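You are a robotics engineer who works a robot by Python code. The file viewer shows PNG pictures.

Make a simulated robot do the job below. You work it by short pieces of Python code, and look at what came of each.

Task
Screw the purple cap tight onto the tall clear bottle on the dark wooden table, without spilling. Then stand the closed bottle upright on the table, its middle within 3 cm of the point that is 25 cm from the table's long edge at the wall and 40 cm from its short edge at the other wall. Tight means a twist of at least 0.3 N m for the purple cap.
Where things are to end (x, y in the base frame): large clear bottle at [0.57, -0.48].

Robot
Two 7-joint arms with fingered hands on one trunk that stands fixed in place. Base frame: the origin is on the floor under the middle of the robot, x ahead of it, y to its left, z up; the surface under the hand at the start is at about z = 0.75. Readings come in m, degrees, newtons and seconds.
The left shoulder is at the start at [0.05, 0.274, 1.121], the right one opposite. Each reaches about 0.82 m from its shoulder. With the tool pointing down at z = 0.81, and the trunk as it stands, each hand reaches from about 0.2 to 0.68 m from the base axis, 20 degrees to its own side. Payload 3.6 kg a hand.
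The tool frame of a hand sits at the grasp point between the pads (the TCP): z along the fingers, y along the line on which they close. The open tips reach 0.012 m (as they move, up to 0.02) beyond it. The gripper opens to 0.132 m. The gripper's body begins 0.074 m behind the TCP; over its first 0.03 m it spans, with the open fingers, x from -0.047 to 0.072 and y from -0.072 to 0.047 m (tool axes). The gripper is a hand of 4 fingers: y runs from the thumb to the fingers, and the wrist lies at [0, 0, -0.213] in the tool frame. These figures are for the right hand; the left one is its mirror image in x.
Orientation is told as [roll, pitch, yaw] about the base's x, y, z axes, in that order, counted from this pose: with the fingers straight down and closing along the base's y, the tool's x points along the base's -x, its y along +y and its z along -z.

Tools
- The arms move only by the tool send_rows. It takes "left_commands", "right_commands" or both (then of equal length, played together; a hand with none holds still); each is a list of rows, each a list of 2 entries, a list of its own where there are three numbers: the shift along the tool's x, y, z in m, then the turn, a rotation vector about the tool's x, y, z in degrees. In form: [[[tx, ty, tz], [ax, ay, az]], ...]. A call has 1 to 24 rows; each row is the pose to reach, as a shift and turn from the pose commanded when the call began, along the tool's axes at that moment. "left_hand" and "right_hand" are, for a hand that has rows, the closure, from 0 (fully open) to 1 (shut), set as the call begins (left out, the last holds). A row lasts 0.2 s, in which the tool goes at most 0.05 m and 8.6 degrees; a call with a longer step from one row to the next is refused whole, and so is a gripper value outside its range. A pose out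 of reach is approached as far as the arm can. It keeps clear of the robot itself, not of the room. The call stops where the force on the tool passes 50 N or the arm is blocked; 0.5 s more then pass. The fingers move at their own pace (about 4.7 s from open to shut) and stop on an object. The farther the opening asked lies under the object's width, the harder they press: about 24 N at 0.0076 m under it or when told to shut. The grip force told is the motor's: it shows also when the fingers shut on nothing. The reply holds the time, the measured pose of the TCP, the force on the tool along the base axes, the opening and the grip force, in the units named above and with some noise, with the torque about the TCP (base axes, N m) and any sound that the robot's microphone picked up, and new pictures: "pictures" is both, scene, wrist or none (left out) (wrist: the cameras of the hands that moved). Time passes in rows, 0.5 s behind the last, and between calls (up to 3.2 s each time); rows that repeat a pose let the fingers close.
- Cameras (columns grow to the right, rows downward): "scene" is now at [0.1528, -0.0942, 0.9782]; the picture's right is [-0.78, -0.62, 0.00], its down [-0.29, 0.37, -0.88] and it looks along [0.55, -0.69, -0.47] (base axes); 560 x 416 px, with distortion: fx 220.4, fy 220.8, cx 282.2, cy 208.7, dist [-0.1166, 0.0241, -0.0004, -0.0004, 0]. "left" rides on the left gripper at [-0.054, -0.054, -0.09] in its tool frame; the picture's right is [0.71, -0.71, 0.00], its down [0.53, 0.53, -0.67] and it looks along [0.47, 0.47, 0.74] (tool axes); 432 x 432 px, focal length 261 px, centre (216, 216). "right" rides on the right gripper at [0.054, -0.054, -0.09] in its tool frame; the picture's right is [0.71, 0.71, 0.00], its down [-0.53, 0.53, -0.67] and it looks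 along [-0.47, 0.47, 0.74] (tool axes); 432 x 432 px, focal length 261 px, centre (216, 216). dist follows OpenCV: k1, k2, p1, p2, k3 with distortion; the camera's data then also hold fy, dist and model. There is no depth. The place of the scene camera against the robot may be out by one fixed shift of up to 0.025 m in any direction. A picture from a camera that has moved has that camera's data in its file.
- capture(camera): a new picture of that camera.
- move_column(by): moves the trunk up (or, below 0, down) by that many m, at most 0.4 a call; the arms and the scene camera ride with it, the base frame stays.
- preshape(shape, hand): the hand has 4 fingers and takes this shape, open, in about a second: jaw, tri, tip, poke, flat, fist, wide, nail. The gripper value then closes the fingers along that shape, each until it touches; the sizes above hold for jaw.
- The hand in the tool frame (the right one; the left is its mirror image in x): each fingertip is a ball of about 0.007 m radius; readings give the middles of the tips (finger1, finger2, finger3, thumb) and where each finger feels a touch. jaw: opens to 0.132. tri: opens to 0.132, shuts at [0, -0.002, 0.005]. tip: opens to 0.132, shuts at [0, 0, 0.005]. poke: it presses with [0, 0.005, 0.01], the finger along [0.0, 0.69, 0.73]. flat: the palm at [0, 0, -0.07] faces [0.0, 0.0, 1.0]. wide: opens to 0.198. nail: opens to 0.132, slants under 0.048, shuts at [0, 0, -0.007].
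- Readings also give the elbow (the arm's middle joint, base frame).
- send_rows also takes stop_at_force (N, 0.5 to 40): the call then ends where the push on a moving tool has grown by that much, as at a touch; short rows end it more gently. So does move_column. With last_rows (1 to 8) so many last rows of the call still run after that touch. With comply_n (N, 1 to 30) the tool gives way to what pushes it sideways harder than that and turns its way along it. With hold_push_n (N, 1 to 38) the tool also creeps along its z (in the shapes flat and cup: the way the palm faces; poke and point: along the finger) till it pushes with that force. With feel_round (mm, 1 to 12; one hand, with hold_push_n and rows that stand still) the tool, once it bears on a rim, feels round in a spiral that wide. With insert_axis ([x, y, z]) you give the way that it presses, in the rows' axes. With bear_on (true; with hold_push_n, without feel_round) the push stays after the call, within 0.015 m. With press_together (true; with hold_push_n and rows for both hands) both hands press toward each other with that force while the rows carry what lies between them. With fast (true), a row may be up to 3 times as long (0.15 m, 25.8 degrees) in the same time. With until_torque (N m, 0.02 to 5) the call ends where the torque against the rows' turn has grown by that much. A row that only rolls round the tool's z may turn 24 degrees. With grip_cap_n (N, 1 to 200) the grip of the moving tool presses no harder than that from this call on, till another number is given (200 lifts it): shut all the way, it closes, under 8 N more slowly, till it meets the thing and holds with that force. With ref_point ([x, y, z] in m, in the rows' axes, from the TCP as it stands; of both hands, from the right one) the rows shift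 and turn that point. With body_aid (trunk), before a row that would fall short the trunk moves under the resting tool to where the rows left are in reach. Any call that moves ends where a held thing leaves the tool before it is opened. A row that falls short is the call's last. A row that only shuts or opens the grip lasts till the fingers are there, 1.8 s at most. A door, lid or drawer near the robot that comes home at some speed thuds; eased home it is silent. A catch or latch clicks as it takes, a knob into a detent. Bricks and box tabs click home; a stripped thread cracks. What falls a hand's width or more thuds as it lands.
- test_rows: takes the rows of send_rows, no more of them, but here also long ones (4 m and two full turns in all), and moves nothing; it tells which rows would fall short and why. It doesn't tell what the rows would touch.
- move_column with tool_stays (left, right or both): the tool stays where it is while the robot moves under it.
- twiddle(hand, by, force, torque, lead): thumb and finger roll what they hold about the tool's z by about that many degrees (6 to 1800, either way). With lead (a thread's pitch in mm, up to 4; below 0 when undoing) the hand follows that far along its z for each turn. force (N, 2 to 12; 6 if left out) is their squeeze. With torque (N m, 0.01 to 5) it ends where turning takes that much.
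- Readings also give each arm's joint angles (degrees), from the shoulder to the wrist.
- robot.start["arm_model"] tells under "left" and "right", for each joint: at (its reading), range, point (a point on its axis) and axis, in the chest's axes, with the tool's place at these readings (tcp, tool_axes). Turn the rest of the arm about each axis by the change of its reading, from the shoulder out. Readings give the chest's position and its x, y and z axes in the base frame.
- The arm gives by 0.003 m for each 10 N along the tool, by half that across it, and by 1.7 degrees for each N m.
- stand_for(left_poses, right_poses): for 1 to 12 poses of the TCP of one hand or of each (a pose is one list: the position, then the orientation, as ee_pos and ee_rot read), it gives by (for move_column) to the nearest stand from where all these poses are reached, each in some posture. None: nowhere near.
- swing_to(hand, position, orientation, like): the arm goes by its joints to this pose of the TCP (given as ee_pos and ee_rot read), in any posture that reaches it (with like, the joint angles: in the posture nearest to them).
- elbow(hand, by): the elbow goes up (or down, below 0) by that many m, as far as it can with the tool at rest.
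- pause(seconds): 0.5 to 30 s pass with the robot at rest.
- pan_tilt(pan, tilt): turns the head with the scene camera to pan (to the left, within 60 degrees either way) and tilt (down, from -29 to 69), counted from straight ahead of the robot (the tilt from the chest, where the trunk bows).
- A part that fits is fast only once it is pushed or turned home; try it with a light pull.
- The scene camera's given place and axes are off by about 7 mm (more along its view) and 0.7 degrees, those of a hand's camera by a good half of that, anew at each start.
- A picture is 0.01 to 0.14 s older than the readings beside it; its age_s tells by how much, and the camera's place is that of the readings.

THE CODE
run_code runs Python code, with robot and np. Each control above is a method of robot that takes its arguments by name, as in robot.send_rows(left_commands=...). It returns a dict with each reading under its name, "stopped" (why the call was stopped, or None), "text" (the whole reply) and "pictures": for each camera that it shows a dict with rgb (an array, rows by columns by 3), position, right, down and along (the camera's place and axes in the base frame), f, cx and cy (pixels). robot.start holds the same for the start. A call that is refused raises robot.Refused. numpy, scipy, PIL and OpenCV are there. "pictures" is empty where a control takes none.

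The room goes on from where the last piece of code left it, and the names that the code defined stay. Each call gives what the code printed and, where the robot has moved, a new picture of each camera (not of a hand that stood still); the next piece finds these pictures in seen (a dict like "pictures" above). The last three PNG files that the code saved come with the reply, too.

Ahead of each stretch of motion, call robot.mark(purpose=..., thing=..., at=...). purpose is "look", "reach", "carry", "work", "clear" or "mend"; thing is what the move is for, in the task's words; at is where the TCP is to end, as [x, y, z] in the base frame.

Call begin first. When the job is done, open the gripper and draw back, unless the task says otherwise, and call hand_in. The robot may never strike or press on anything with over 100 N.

Request:
begin()

```text
The code runs in /workdir/runs/start0.
time: 0.0
left_ee_pos: [0.4192, -0.0043, 1.1156]
left_ee_rot: [0.1, 0.1, -0.1]
left_contact_force: [0.6, 1.2, 0.4]
left_moment: [0.02, -0.01, 0.01]
left_opening: 0.1317
left_grasp_force: 0.1
left_shape: jaw
left_fingertips: [[-0.073, 0.0, 0.0046], [0.0003, 0.0733, 0.0058], [0.0727, -0.0002, 0.0055], [0.0007, -0.0729, 0.0046]]
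left_joint angles: [118.4, 29.1, -71.8, 76.9, -64.0, 100.3, -13.4]
left_elbow: [0.3271, 0.2669, 1.2665]
right_ee_pos: [0.2987, -0.3371, 1.0942]
right_ee_rot: [0.0, 0.0, -0.1]
right_contact_force: [-0.2, -0.3, 0.0]
right_moment: [-0.01, -0.03, 0.02]
right_opening: 0.1321
right_grasp_force: 0.0
right_shape: jaw
right_fingertips: [[0.0722, -0.0007, 0.0051], [0.0001, 0.0722, 0.0056], [-0.0724, -0.0002, 0.0052], [-0.0009, -0.0728, 0.0047]]
right_joint angles: [70.6, 87.3, -23.3, 125.8, 123.2, -115.2, -23.9]
right_elbow: [0.1738, -0.5583, 1.1682]
trunk travel left (down, up): [-0.37, 0.306]
chest position: [0.0114, -0.0002, 1.0921]
chest axes: [[0.9986, 0.0, -0.0526], [0.0, 1.0, 0.0], [0.0526, 0.0, 0.9986]]
head pan, tilt: [-51.4, 28.0]
at 0 s; pictures: scene, right, left
```

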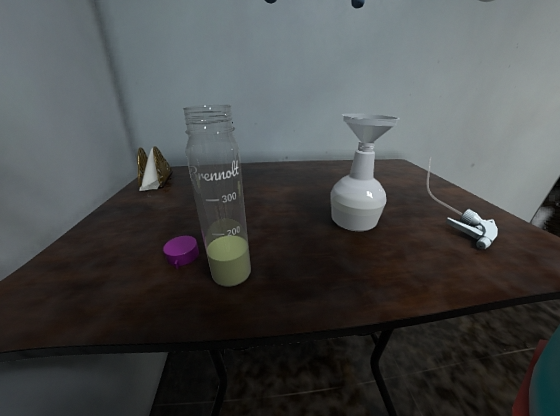

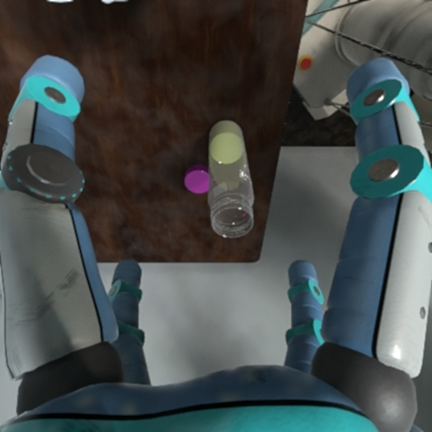

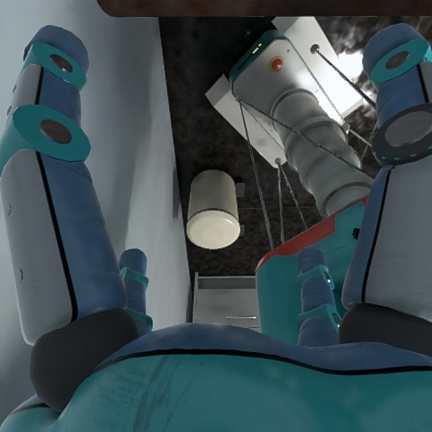

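```python
import json, cv2
from PIL import Image
s=robot.start
print(s.keys())
for k,v in s.items():
    if k not in('pictures','text'): print(k,v)
for c,p in s['pictures'].items():
    print(c,{k:v for k,v in p.items() if k!='rgb'})
def up(img,box,sc,name):
    x0,y0,x1,y1=box
    Image.fromarray(np.asarray(img)[y0:y1,x0:x1]).resize(((x1-x0)*sc,(y1-y0)*sc),Image.BICUBIC).save(name)
P=s['pictures']
up(P['scene']['rgb'],(0,0,560,416),2,'a.png')
up(P['scene']['rgb'],(140,90,280,300),5,'b.png')
up(P['right']['rgb'],(170,110,280,250),7,'c.png')
```

```text
dict_keys(['stopped', 'text', 'time', 'left_ee_pos', 'left_ee_rot', 'left_contact_force', 'left_moment', 'left_opening', 'left_grasp_force', 'left_shape', 'left_fingertips', 'left_joint angles', 'left_elbow', 'right_ee_pos', 'right_ee_rot', 'right_contact_force', 'right_moment', 'right_opening', 'right_grasp_force', 'right_shape', 'right_fingertips', 'right_joint angles', 'right_elbow', 'trunk travel left (down, up)', 'chest position', 'chest axes', 'head pan, tilt', 'pictures', 'arm_model'])
stopped None
time 0.0
left_ee_pos [0.4192, -0.0043, 1.1156]
left_ee_rot [0.1, 0.1, -0.1]
left_contact_force [0.6, 1.2, 0.4]
left_moment [0.02, -0.01, 0.01]
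left_opening 0.1317
left_grasp_force 0.1
left_shape jaw
left_fingertips [[-0.073, 0.0, 0.0046], [0.0003, 0.0733, 0.0058], [0.0727, -0.0002, 0.0055], [0.0007, -0.0729, 0.0046]]
left_joint angles [118.4, 29.1, -71.8, 76.9, -64.0, 100.3, -13.4]
left_elbow [0.3271, 0.2669, 1.2665]
right_ee_pos [0.2987, -0.3371, 1.0942]
right_ee_rot [0.0, 0.0, -0.1]
right_contact_force [-0.2, -0.3, 0.0]
right_moment [-0.01, -0.03, 0.02]
right_opening 0.1321
right_grasp_force 0.0
right_shape jaw
right_fingertips [[0.0722, -0.0007, 0.0051], [0.0001, 0.0722, 0.0056], [-0.0724, -0.0002, 0.0052], [-0.0009, -0.0728, 0.0047]]
right_joint angles [70.6, 87.3, -23.3, 125.8, 123.2, -115.2, -23.9]
right_elbow [0.1738, -0.5583, 1.1682]
trunk travel left (down, up) [-0.37, 0.306]
chest position [0.0114, -0.0002, 1.0921]
chest axes [[0.9986, 0.0, -0.0526], [0.0, 1.0, 0.0], [0.0526, 0.0, 0.9986]]
head pan, tilt [-51.4, 28.0]
arm_model {'left': {'at': [118.38, 29.12, -71.8, 76.88, -64.03, 100.27, -13.41], 'range': [[-66.0, 170.0], [-23.0, 147.0], [-147.0, 147.0], [2.0, 144.0], [-164.0, 164.0], [-115.0, 115.0], [-172.0, 172.0]], 'point': [[0.019, 0.2146, 0.0015], [0.0367, 0.2739, 0.0298], [0.1172, 0.2795, 0.0772], [0.3058, 0.2636, 0.1899], [0.3503, 0.1837, 0.2213], [0.3932, -0.0037, 0.2585], [0.396, -0.0038, 0.2036]], 'axis': [[0.0002, -0.9554, -0.2955], [-0.476, -0.26, 0.8402], [-0.8604, -0.0601, -0.5061], [0.509, -0.0541, -0.859], [-0.2189, 0.9571, -0.19], [0.9713, 0.2323, 0.0511], [-0.0525, 0.0, 0.9986]], 'slides': [False, False, False, False, False, False, False], 'tcp': [0.4043, -0.0038, 0.0459], 'tool_axes': [[-0.9986, -0.0003, -0.0525], [-0.0003, 1.0, 0.0], [0.0525, 0.0, -0.9986]]}, 'right': {'at': [70.64, 87.25, -23.28, 125.78, 123.22, -115.24, -23.9], 'range': [[-66.0, 170.0], [-23.0, 147.0], [-147.0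, 147.0], [2.0, 144.0], [-164.0, 164.0], [-115.0, 115.0], [-172.0, 172.0]], 'point': [[0.019, -0.2145, 0.0015], [0.038, -0.2786, 0.0143], [0.0681, -0.3658, 0.0303], [0.1574, -0.559, 0.087], [0.2078, -0.4989, 0.1434], [0.2749, -0.3369, 0.2306], [0.2778, -0.3369, 0.1756]], 'axis': [[-0.0002, -0.9553, 0.2956], [-0.3308, -0.2788, -0.9016], [0.3215, -0.9315, 0.1701], [-0.6842, -0.1044, 0.7218], [0.343, 0.8273, 0.4448], [0.9132, -0.4046, 0.0482], [0.0526, -0.0002, -0.9986]], 'slides': [False, False, False, False, False, False, False], 'tcp': [0.2861, -0.3369, 0.018], 'tool_axes': [[-0.9986, -0.0005, -0.0526], [-0.0005, 1.0, -0.0002], [0.0526, -0.0002, -0.9986]]}}
scene {'position': array([ 0.1528, -0.0942,  0.9782]), 'right': array([-7.812e-01, -6.242e-01,  6.000e-04]), 'down': array([-0.2939,  0.367 , -0.8826]), 'along': array([ 0.5507, -0.6897, -0.4701]), 'f': 220.4, 'cx': 282.2, 'cy': 208.7, 'fy': 220.8, 'dist': array([-0.1166,  0.0241, -0.0004, -0.0004,  0.    ]), 'model': 'radial', 'age_s': 0.12}
right {'position': array([ 0.2452, -0.3913,  1.1845]), 'right': array([-7.078e-01,  7.064e-01,  2.000e-04]), 'down': array([0.5263, 0.5271, 0.6672]), 'along': array([ 0.4712,  0.4724, -0.7448]), 'f': 260.7, 'cx': 216.0, 'cy': 216.0, 'age_s': 0.111}
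left {'position': array([ 0.4727, -0.059 ,  1.2066]), 'right': array([-7.075e-01, -7.067e-01,  6.000e-04]), 'down': array([-0.5249,  0.526 ,  0.6692]), 'along': array([-0.4733,  0.473 , -0.743 ]), 'f': 260.7, 'cx': 216.0, 'cy': 216.0, 'age_s': 0.114}
at 0 s; pictures: a.png, b.png, c.png
```

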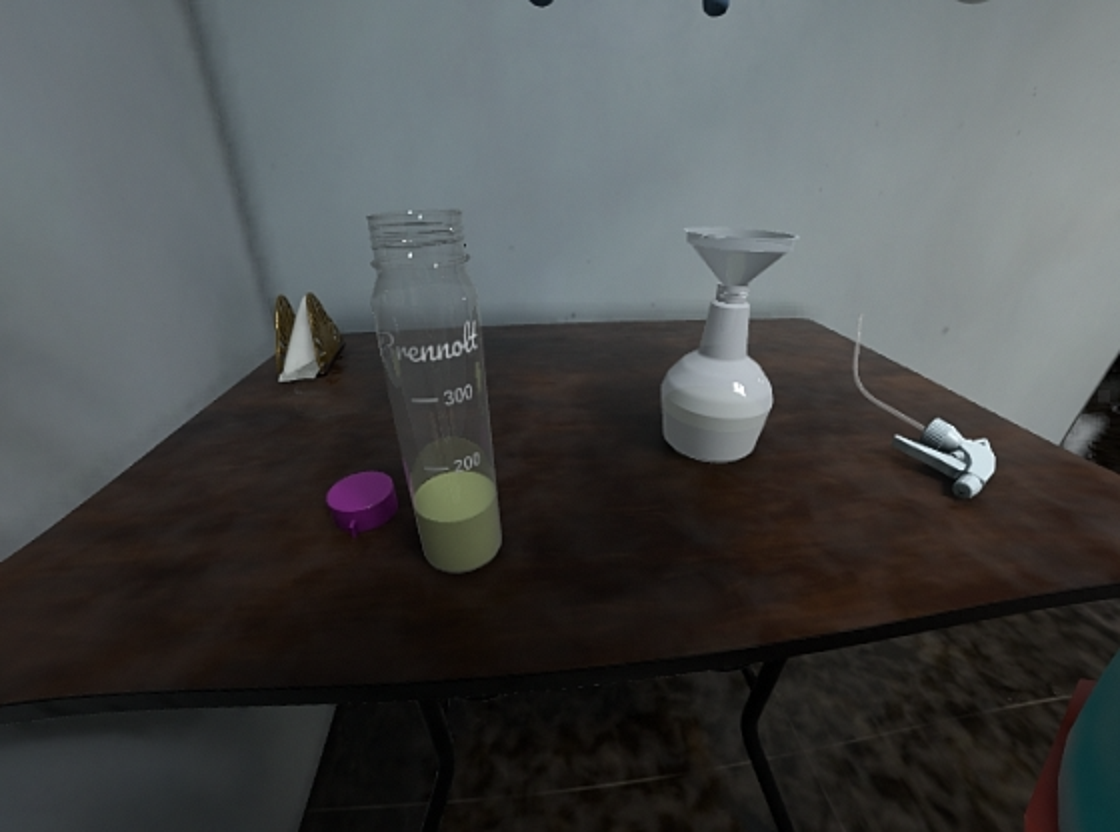

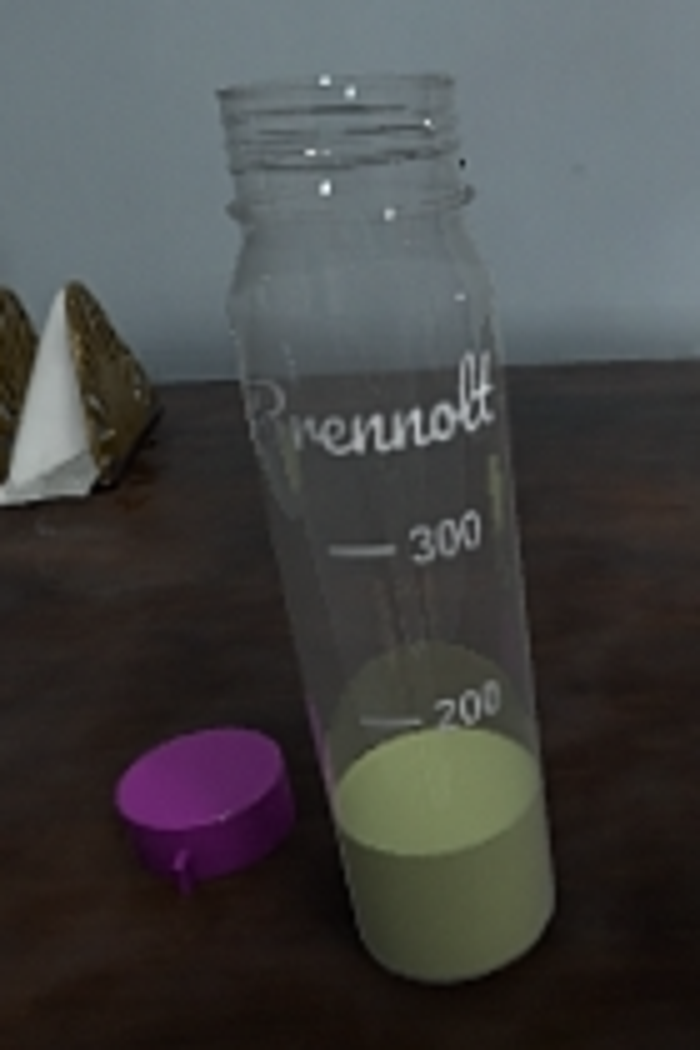

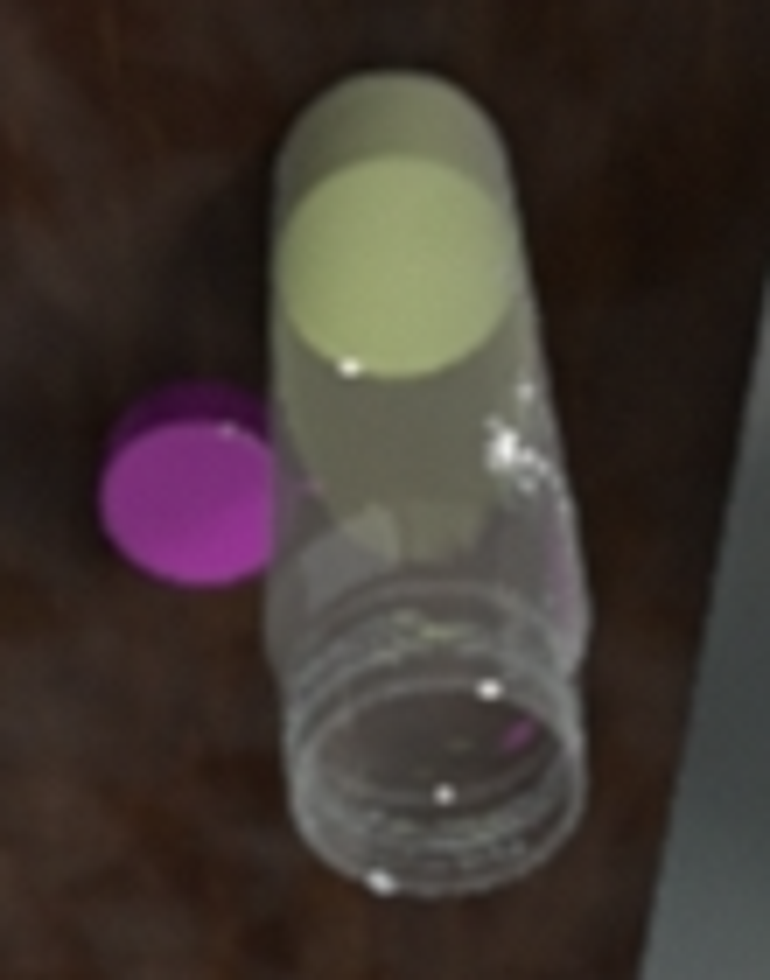

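```python
from scipy.spatial.transform import Rotation as Rot
from scipy.optimize import least_squares
def camK(p):
    return np.array([[p['f'],0,p['cx']],[0,p.get('fy',p['f']),p['cy']],[0,0,1.]]), np.array(p.get('dist',np.zeros(5)),float)
def camR(p): return np.array([p['right'],p['down'],p['along']],float)
def ray(p,uv):
    K,D=camK(p)
    n=cv2.undistortPointsIter(np.array([[uv]],float),K,D,None,None,(3,100,1e-9))[0,0]
    d=camR(p).T@np.array([n[0],n[1],1.]); return np.array(p['position'],float),d/np.linalg.norm(d)
def proj(p,X):
    K,D=camK(p); X=np.atleast_2d(X).astype(float)
    c=(X-np.array(p['position']))@camR(p).T
    return cv2.projectPoints(c,np.zeros(3),np.zeros(3),K,D)[0][:,0]
def onz(p,uv,z):
    o,d=ray(p,uv); return o+d*(z-o[2])/d[2]
def tri(*obs):
    A=np.zeros((3,3));b=np.zeros(3);L=[]
    for p,uv in obs:
        o,d=ray(p,uv);M=np.eye(3)-np.outer(d,d);A+=M;b+=M@o;L.append((o,M))
    X=np.linalg.solve(A,b); return X,[round(float(np.linalg.norm(M@(X-o))),4) for o,M in L]
np.set_printoptions(precision=4,suppress=True)
S,Rr,Lf=P['scene'],P['right'],P['left']
sb=lambda x,y:(140+x/5-.5,90+y/5-.5)
rc=lambda x,y:(170+x/7-.5,110+y/7-.5)
print('cap top',tri((S,sb(202,779)),(Rr,rc(198,502))))
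print('liquid',tri((S,sb(438,790)),(Rr,rc(397,266))))
print('mouth',tri((S,sb(337,84)),(Rr,rc(438,787))))
for z in (.75,):
  for uv in [(0,352),(160,343),(380,320),(559,291),(403,159),(170,166),(0,282),(530,223),(135,180)]:
    print(uv,onz(S,uv,z))
  for uv in [(260,261),(150,262),(305,10),(283,140)]:
    print('r',uv,onz(Rr,uv,z))
  print('spray',onz(S,(356,222),z),'napkin',onz(S,(152,188),z),'trigger',onz(S,(480,240),z))
  print(onz(Lf,(100,15),z),onz(Lf,(400,14),z))
```

```text
cap top (array([ 0.4743, -0.2122,  0.7536]), [0.004, 0.004])
liquid (array([ 0.3736, -0.2374,  0.7846]), [0.0048, 0.0048])
mouth (array([ 0.3727, -0.2384,  0.9697]), [0.0023, 0.0023])
(0, 352) [0.4516 0.0088 0.75  ]
(160, 343) [ 0.3319 -0.1099  0.75  ]
(380, 320) [ 0.1595 -0.2852  0.75  ]
(559, 291) [-0.0402 -0.4803  0.75  ]
(403, 159) [ 0.303  -1.0783  0.75  ]
(170, 166) [ 0.9458 -0.4314  0.75  ]
(0, 282) [0.6019 0.0128 0.75  ]
(530, 223) [-0.0517 -0.7197  0.75  ]
(135, 180) [ 0.8982 -0.29    0.75  ]
r (260, 261) [0.5506 0.0798 0.75  ]
r (150, 262) [ 0.7602 -0.1235  0.75  ]
r (305, 10) [ 0.1816 -0.2898  0.75  ]
r (283, 140) [ 0.3081 -0.1599  0.75  ]
spray [ 0.2693 -0.4772  0.75  ] napkin [ 0.7825 -0.2967  0.75  ] trigger [ 0.0517 -0.5636  0.75  ]
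[0.562  0.0795 0.75  ] [ 0.2678 -0.2159  0.75  ]
at 0 s; pictures: none, as the robot has not moved
```

```python
robot.mark(purpose="look",thing="tall clear bottle",at=list(s['right_ee_pos']))
r=robot.pan_tilt(pan=-30,tilt=-14)
print(r['text'])
S2=r['pictures']['scene']; r2=r
print({k:v for k,v in S2.items() if k!='rgb'})
up(S2['rgb'],(0,0,560,416),3,'a.png')
```

```text
time: 1.5
left_ee_pos: [0.4191, -0.0042, 1.1155]
left_ee_rot: [0.1, 0.1, -0.1]
left_contact_force: [-0.2, -0.2, -0.2]
left_moment: [0.0, -0.01, -0.02]
left_opening: 0.1317
left_grasp_force: 0.0
left_shape: jaw
left_fingertips: [[-0.073, 0.0, 0.0046], [0.0003, 0.0733, 0.0058], [0.0727, -0.0002, 0.0055], [0.0007, -0.0729, 0.0046]]
left_joint angles: [118.3, 29.1, -71.8, 76.9, -64.0, 100.3, -13.4]
left_elbow: [0.3271, 0.2669, 1.2665]
right_ee_pos: [0.2982, -0.3379, 1.0942]
right_ee_rot: [0.0, 0.1, -0.1]
right_contact_force: [0.3, 1.4, -0.4]
right_moment: [-0.03, 0.0, -0.01]
right_opening: 0.1321
right_grasp_force: 0.2
right_shape: jaw
right_fingertips: [[0.0722, -0.0007, 0.0051], [0.0001, 0.0722, 0.0056], [-0.0724, -0.0002, 0.0052], [-0.0009, -0.0728, 0.0047]]
right_joint angles: [70.6, 87.3, -23.3, 125.9, 123.3, -115.2, -23.9]
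right_elbow: [0.1749, -0.5597, 1.1707]
trunk travel left (down, up): [-0.37, 0.306]
chest position: [0.0114, -0.0002, 1.0921]
chest axes: [[0.9986, 0.0, -0.0526], [0.0, 1.0, 0.0001], [0.0526, -0.0001, 0.9986]]
head pan, tilt: [-30.1, -14.0]
{'position': array([ 0.1758, -0.057 ,  1.068 ]), 'right': array([-0.5015, -0.8652,  0.0004]), 'down': array([ 0.208 , -0.121 , -0.9706]), 'along': array([ 0.8398, -0.4867,  0.2406]), 'f': 220.4, 'cx': 282.2, 'cy': 208.7, 'fy': 220.8, 'dist': array([-0.1166,  0.0241, -0.0004, -0.0004,  0.    ]), 'model': 'radial', 'age_s': 0.114}
at 1 s; pictures: scene, a.png
```

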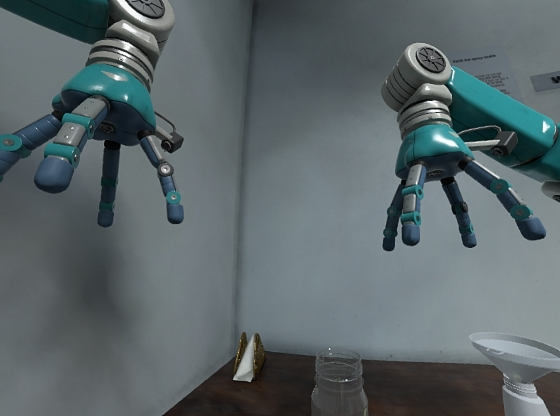

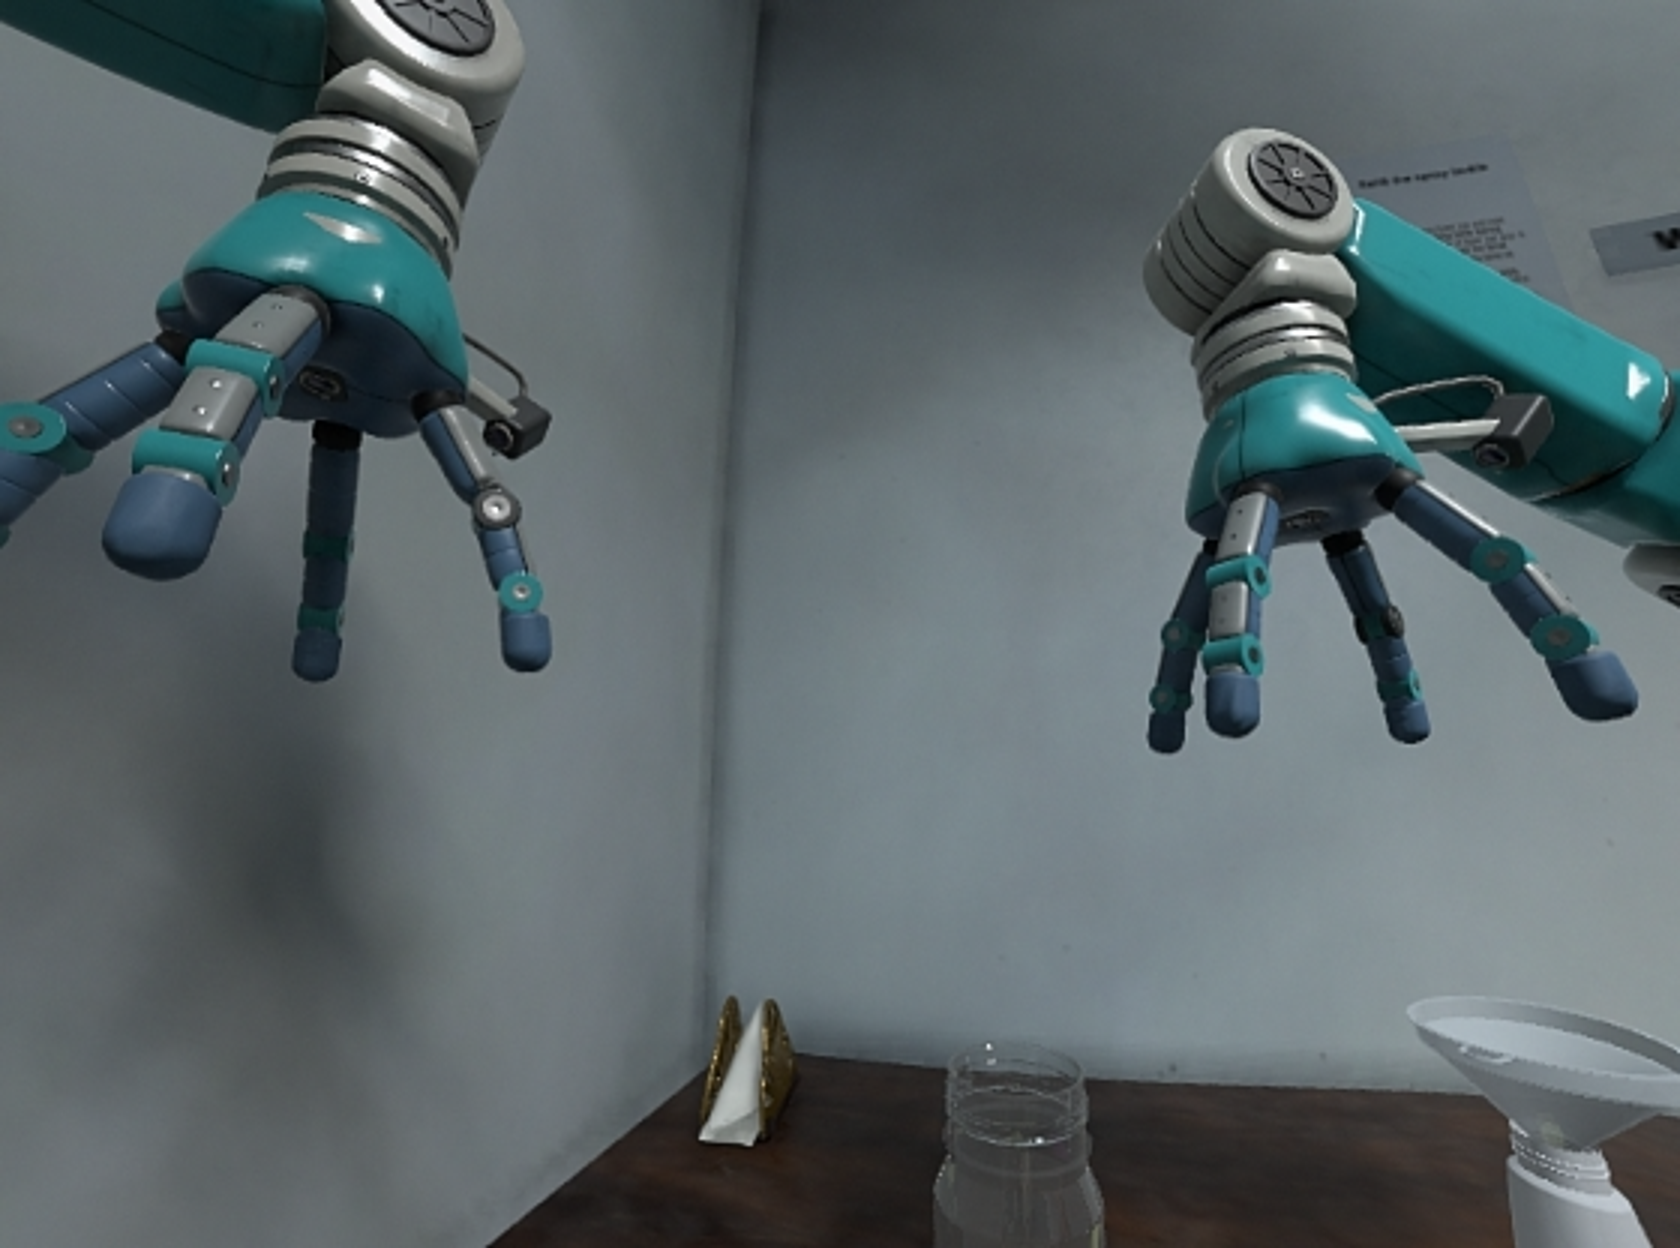

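```python
R0=np.diag([-1.,1,-1])
def Rof(rpy): return Rot.from_euler('xyz',rpy,degrees=True).as_matrix()@R0
def rpyof(R): return Rot.from_matrix(R@R0.T).as_euler('xyz',degrees=True)
def pose(r,h): return np.array(r[h+'_ee_pos']),Rof(r[h+'_ee_rot'])
def tips(r,h):
    p,R=pose(r,h); return p+np.array(r[h+'_fingertips'])@R.T
def overlay(p,pts,box,sc,name,gamma=1.0,rad=2):
    x0,y0,x1,y1=box
    im=(255*(np.asarray(p['rgb'])/255.)**gamma).astype(np.uint8)
    im=cv2.resize(im[y0:y1,x0:x1],None,fx=sc,fy=sc,interpolation=cv2.INTER_CUBIC).copy()
    if len(pts):
      for u,v in proj(p,pts):
        cv2.circle(im,(int(round((u+.5-x0)*sc)),int(round((v+.5-y0)*sc))),rad,(255,40,40),-1)
    Image.fromarray(im).save(name)
T=np.vstack([tips(r2,'left'),tips(r2,'right')])
W=[pose(r2,h)[0]+pose(r2,h)[1]@v for h in('left','right') for v in ([0,0,-.213],[0,0,-.07])]
print((proj(S2,T)+.5)*3)
overlay(S2,np.vstack([T,W]),(0,100,200,240),7,'a.png',.8,3)
overlay(S2,np.vstack([T,W]),(360,130,560,270),7,'b.png',.8,3)
overlay(Rr,tips(s,'right'),(0,0,432,432),3,'c.png',.8,3)
```

```text
[[ 344.507   671.6333]
 [ -12.5337  607.267 ]
 [ 233.9121  572.0518]
 [ 547.4758  660.3333]
 [1538.8175  702.9862]
 [1210.1524  721.0239]
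 [1154.0887  741.8176]
 [1378.5389  730.8779]]
at 1 s; pictures: a.png, b.png, c.png
```

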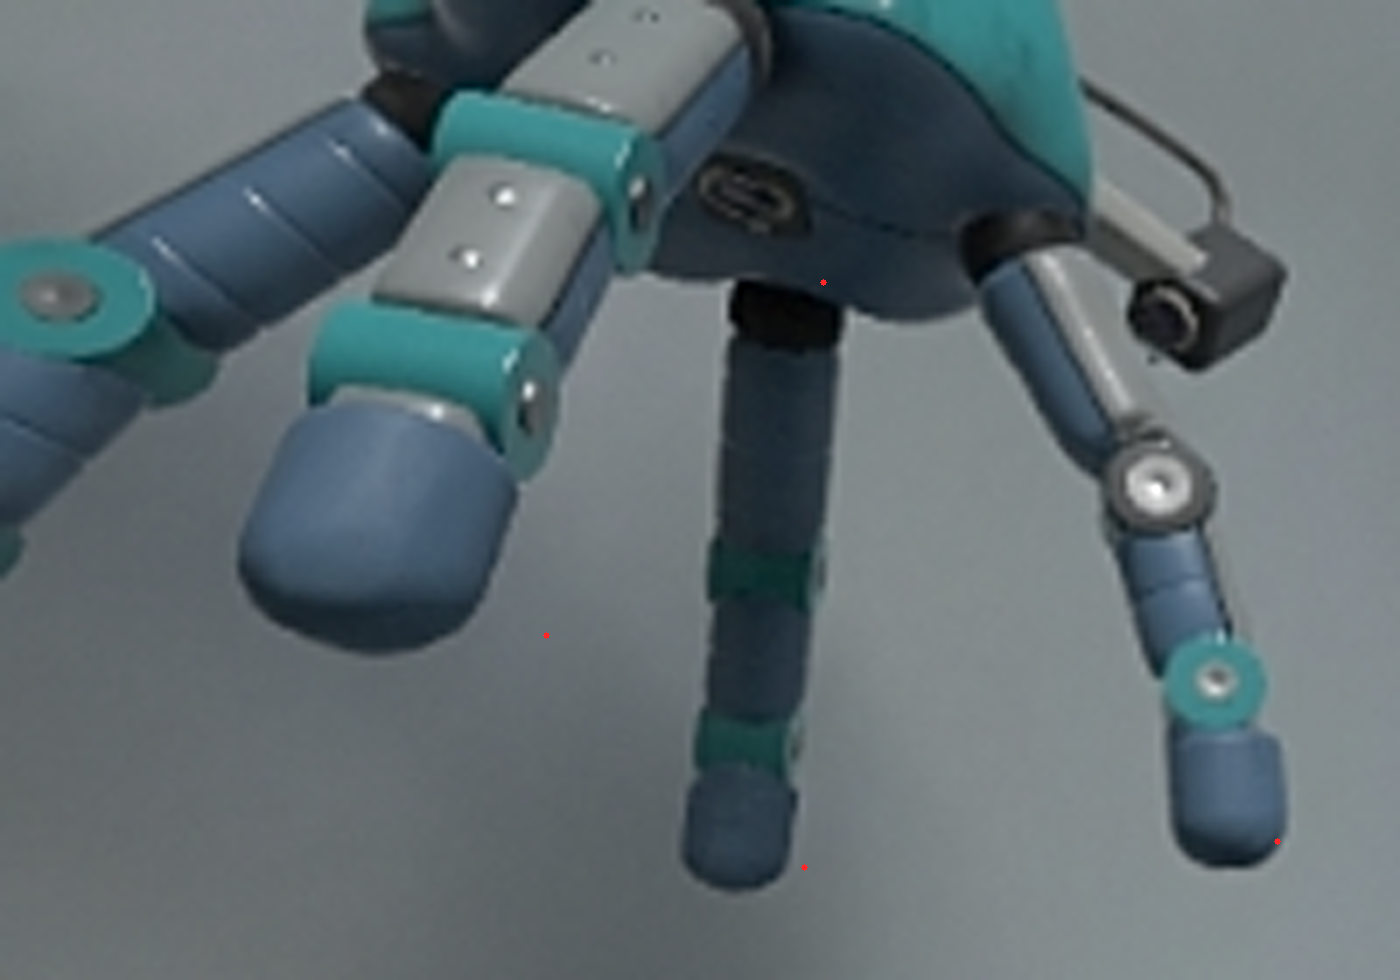

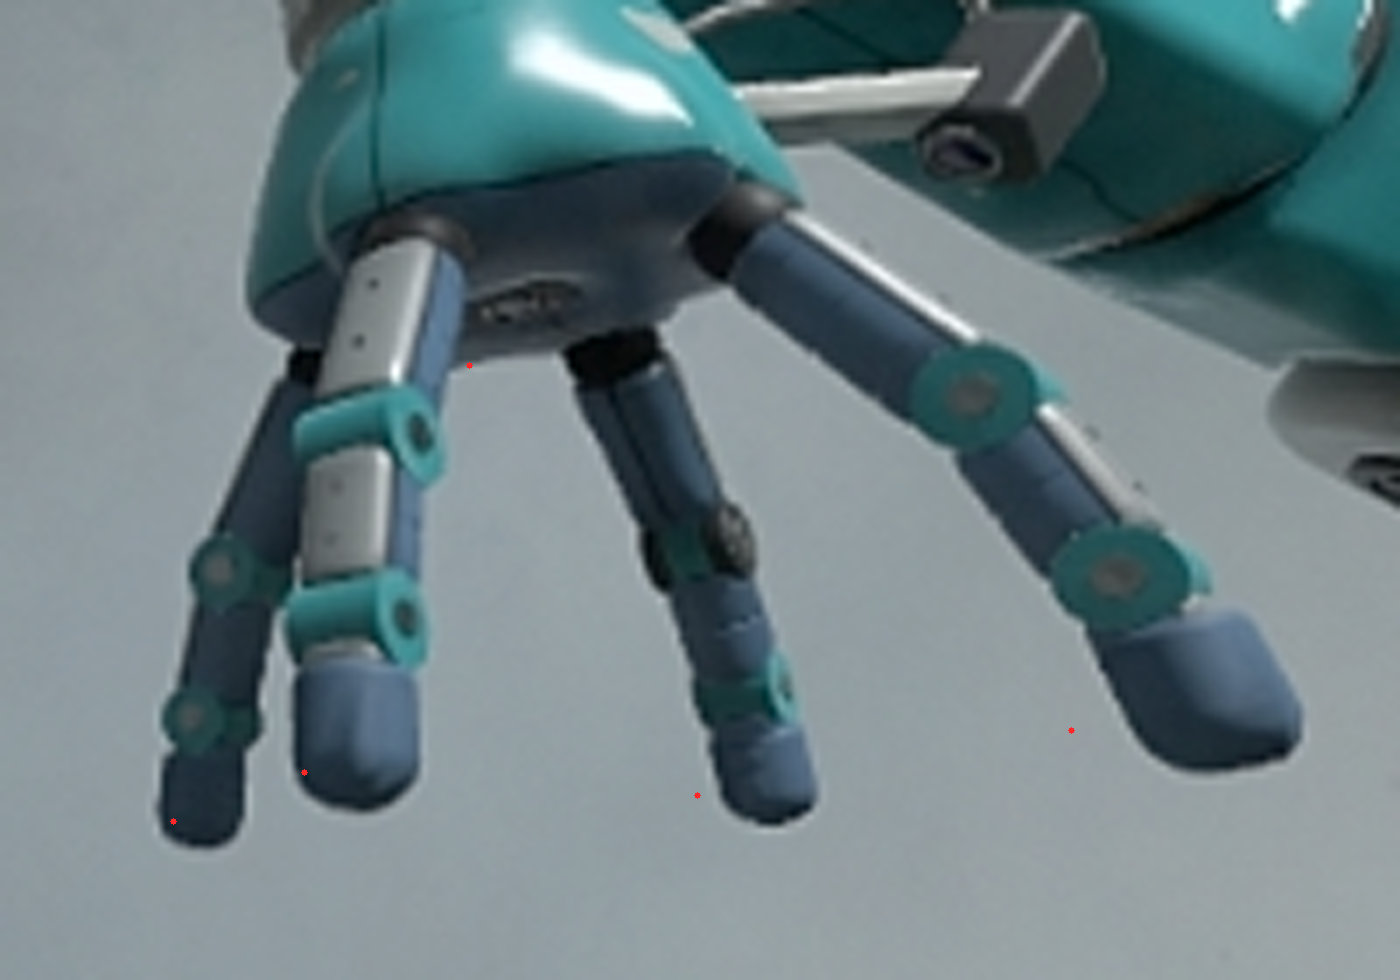

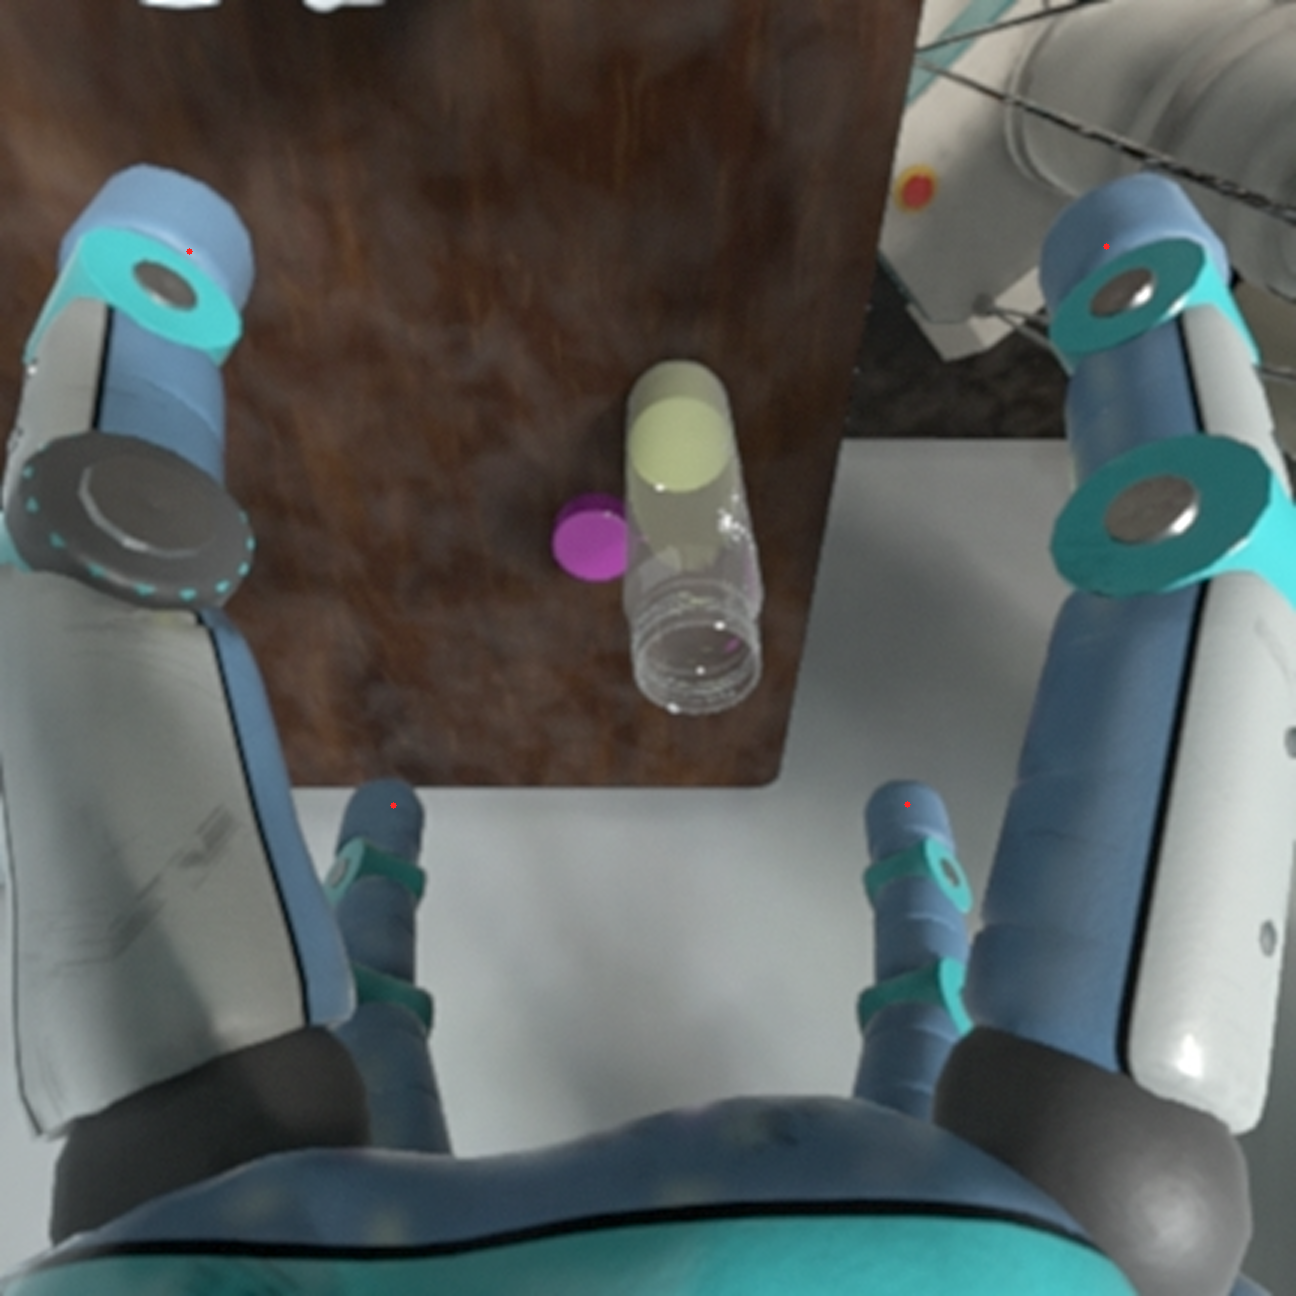

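```python
def adj(p,shift,off,rot):
    q=dict(p); R=camR(p)
    q['position']=np.array(p['position'])+shift+R.T@off
    R2=Rot.from_rotvec(rot).as_matrix()@R
    q['right'],q['down'],q['along']=R2
    return q
A7=lambda x,y:(x/7-.5,100+y/7-.5); B7=lambda x,y:(360+x/7-.5,130+y/7-.5); F3=lambda x,y:(x/3-.5,y/3-.5)
TL,TR=tips(r2,'left'),tips(r2,'right'); TR0=tips(s,'right')
# (camera kind, picture, 3D point or name, uv, sigma)
OBS=[('s',S2,TL[0],A7(738,845),.8),('s',S2,TL[2],A7(375,570),1.5),('s',S2,TL[3],A7(1228,818),.8),
 ('s',S2,TR[0],B7(1212,705),1.3),('s',S2,TR[1],B7(356,760),.8),('s',S2,TR[2],B7(202,812),.8),('s',S2,TR[3],B7(768,783),.8),
 ('s',S,TR0[3],(357.5,1.5),1.2),
 ('r',Rr,TR0[2],F3(388,815),1.5),('r',Rr,TR0[1],F3(905,816),1.5),('r',Rr,TR0[3],F3(170,245),4),('r',Rr,TR0[0],F3(1120,252),4),
 ('s',S,'cap',sb(202,779),.5),('r',Rr,'cap',rc(198,502),.5),
 ('s',S,'liq',sb(438,788),.7),('r',Rr,'liq',rc(397,267),.5),
 ('s',S,'mouth',sb(337,84),.7),('r',Rr,'mouth',rc(438,790),.7),('s',S2,'mouth',F3(1016,1064),.7)]
def cams(x,k,p):
    if k=='s': return adj(p,x[0:3],x[3:6],x[6:9])
    if k=='r': return adj(p,np.zeros(3),x[9:12],x[12:15])
def named(x): return dict(cap=x[15:18],mouth=x[18:21],liq=np.array([x[18],x[19],x[21]]))
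def res(x):
    o=[];N=named(x)
    for k,p,X,uv,sg in OBS:
        X=N[X] if isinstance(X,str) else X
        o+=list((proj(cams(x,k,p),X)[0]-uv)/sg)
    o+=list(x[0:3]/.012)+list(x[3:6]/np.array([.004,.004,.007]))+list(x[6:9]/np.radians(.5))+list(x[9:12]/.003)+list(x[12:15]/np.radians(.3))
    return np.array(o)
x0=np.r_[np.zeros(15),.474,-.212,.754,.373,-.238,.97,.785]
f=least_squares(res,x0,x_scale=.01);xc=f.x
sd=np.sqrt(np.diag(np.linalg.inv(f.jac.T@f.jac)))
print(xc,sd,f.fun.round(1),sep='\n')
Sc,S2c,Rc=cams(xc,'s',S),cams(xc,'s',S2),cams(xc,'r',Rr)
N=named(xc);print(N)
def circ(c,r,n=40): 
    a=np.linspace(0,2*np.pi,n,endpoint=False); return np.array(c)+r*np.c_[np.cos(a),np.sin(a),0*a]
def rad(p,uv,c): return np.linalg.norm(onz(p,uv,c[2])-c)
print('cap r',rad(Rc,rc(100,500),N['cap']),rad(Rc,rc(198,585),N['cap']),rad(Sc,sb(116,800),N['cap']),rad(Sc,sb(288,760),N['cap']))
print('liq r',rad(Rc,rc(278,266),N['liq']),rad(Sc,sb(335,800),N['liq']),rad(Sc,sb(541,778),N['liq']))
print('mouth r',rad(Rc,rc(297,790),N['mouth']),rad(Rc,rc(580,785),N['mouth']))
b=N['mouth'][:2]
for zt in(.74,.745,.75,.755):
    print(zt,np.linalg.norm(onz(Sc,sb(447,984),zt)[:2]-b),np.linalg.norm(onz(Rc,rc(392,70),zt)[:2]-b),np.linalg.norm(onz(Sc,sb(210,877),zt)[:2]-N['cap'][:2]),np.linalg.norm(onz(Rc,rc(205,382),zt)[:2]-N['cap'][:2]))
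```

```text
[ 0.0173 -0.0131  0.0014  0.0001  0.0005 -0.0059 -0.0007  0.0077 -0.0014
  0.0001 -0.0018  0.0024  0.0031 -0.0029  0.      0.4688 -0.2141  0.769
  0.3721 -0.2384  0.9731  0.7992]
[0.0025 0.0032 0.0027 0.0035 0.0026 0.0011 0.0044 0.0037 0.0017 0.0008
 0.0007 0.0009 0.0031 0.0042 0.004  0.0021 0.0012 0.0029 0.001  0.0008
 0.0008 0.0022]
[ 0.2  0.6  0.   0.2 -0.9 -0.3 -1.3  0.4  0.9 -0.8  1.3  0.1 -0.8  0.3
 -0.3 -0.7 -0.3 -0.2  0.6 -0.8  0.1  0.6 -0.3 -0.3  0.2  0.1 -0.   0.3
  0.1 -0.   0.6 -0.   0.5 -0.4 -0.6  0.3 -0.5  0.5  1.4 -1.1  0.1  0.
  0.1 -0.8 -0.1  0.9 -0.2  0.  -0.6  0.8  0.6 -0.6  0. ]
{'cap': array([ 0.4688, -0.2141,  0.769 ]), 'mouth': array([ 0.3721, -0.2384,  0.9731]), 'liq': array([ 0.3721, -0.2384,  0.7992])}
cap r 0.02653289113129955 0.027861102203583114 0.026676546923770146 0.02714581302571522
liq r 0.027602611852056813 0.02738079558335713 0.027524384727222077
mouth r 0.021674234205738857 0.022776901397575825
0.74 0.014772043726610385 0.02176255881438905 0.01386550844092878 0.020303869924679762
0.745 0.019137398922732255 0.023758250928491195 0.019754197053975728 0.023299299266744154
0.75 0.023678543772278605 0.025754865076189827 0.025886625100879915 0.026295448866617804
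0.755 0.02831101320695981 0.02775220225287556 0.03212350382389939 0.029292097709879752
at 1 s; pictures: none, as the robot has not moved
```

```python
AM=s['arm_model']
def fk(h,q,r,dz=0):
    m=AM[h]; C=np.array(r['chest axes']).T; c=np.array(r['chest position'])+[0,0,dz]
    R=np.eye(3);t=np.zeros(3);pts=[];axs=[]
    for i in range(7):
        p=np.array(m['point'][i]);a=np.array(m['axis'][i]);a=a/np.linalg.norm(a)
        pts.append(c+C@(R@p+t));axs.append(C@R@a)
        Ri=Rot.from_rotvec(a*np.radians(q[i]-m['at'][i])).as_matrix()
        t=t+R@(p-Ri@p);R=R@Ri
    return np.array(pts),np.array(axs),c+C@(R@np.array(m['tcp'])+t),C@R@np.array(m['tool_axes']).T
def ring(c,a,r,n=24):
    a=a/np.linalg.norm(a);u=np.cross(a,[.3,.5,.8]);u/=np.linalg.norm(u);v=np.cross(a,u)
    t=np.linspace(0,2*np.pi,n,endpoint=False);return c+r*(np.outer(np.cos(t),u)+np.outer(np.sin(t),v))
allp=[]
for h in('left','right'):
    pts,axs,tp,Rt=fk(h,r2[h+'_joint angles'],r2);print(h,tp,rpyof(Rt),pts[3],pts[5])
    w=pts[5];fa=axs[4]*np.sign(axs[4]@(pts[3]-w))
    allp+=[ring(w+axs[5]*d,axs[5],.035) for d in(-.045,.045)]+[ring(w+fa*d,fa,.04) for d in(.1,.19)]+[w+np.outer([-.05,-.04,.04,.05],axs[5])]
overlay(S2c,np.vstack(allp),(0,0,560,260),3,'a.png',.8,2)
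for z in(.755,.76,.765):
    l=onz(Sc,sb(181,866),z)-N['cap'];print('lug',z,np.hypot(*l[:2]),np.degrees(np.arctan2(l[1],l[0])))
print('funnel',tri((Sc,(370,116.5)),(S2c,(522,347))))
overlay(Sc,[],(155,228,207,275),18,'b.png',.6)
```

```text
left [ 0.4174 -0.0039  1.116 ] [0.0476 0.1219 0.0103] [0.327  0.2634 1.2653] [ 0.4179 -0.004   1.3289]
right [ 0.2975 -0.337   1.0945] [-0.0425  0.0805  0.0946] [ 0.1729 -0.5593  1.1707] [ 0.2977 -0.3369  1.3074]
lug 0.755 0.02552310714875832 128.9253398481319
lug 0.76 0.03126062943341566 135.62104847921452
lug 0.765 0.03729116574227822 140.1982201921584
funnel (array([ 0.279 , -0.4594,  0.9556]), [0.0044, 0.0044])
at 1 s; pictures: a.png, b.png
```

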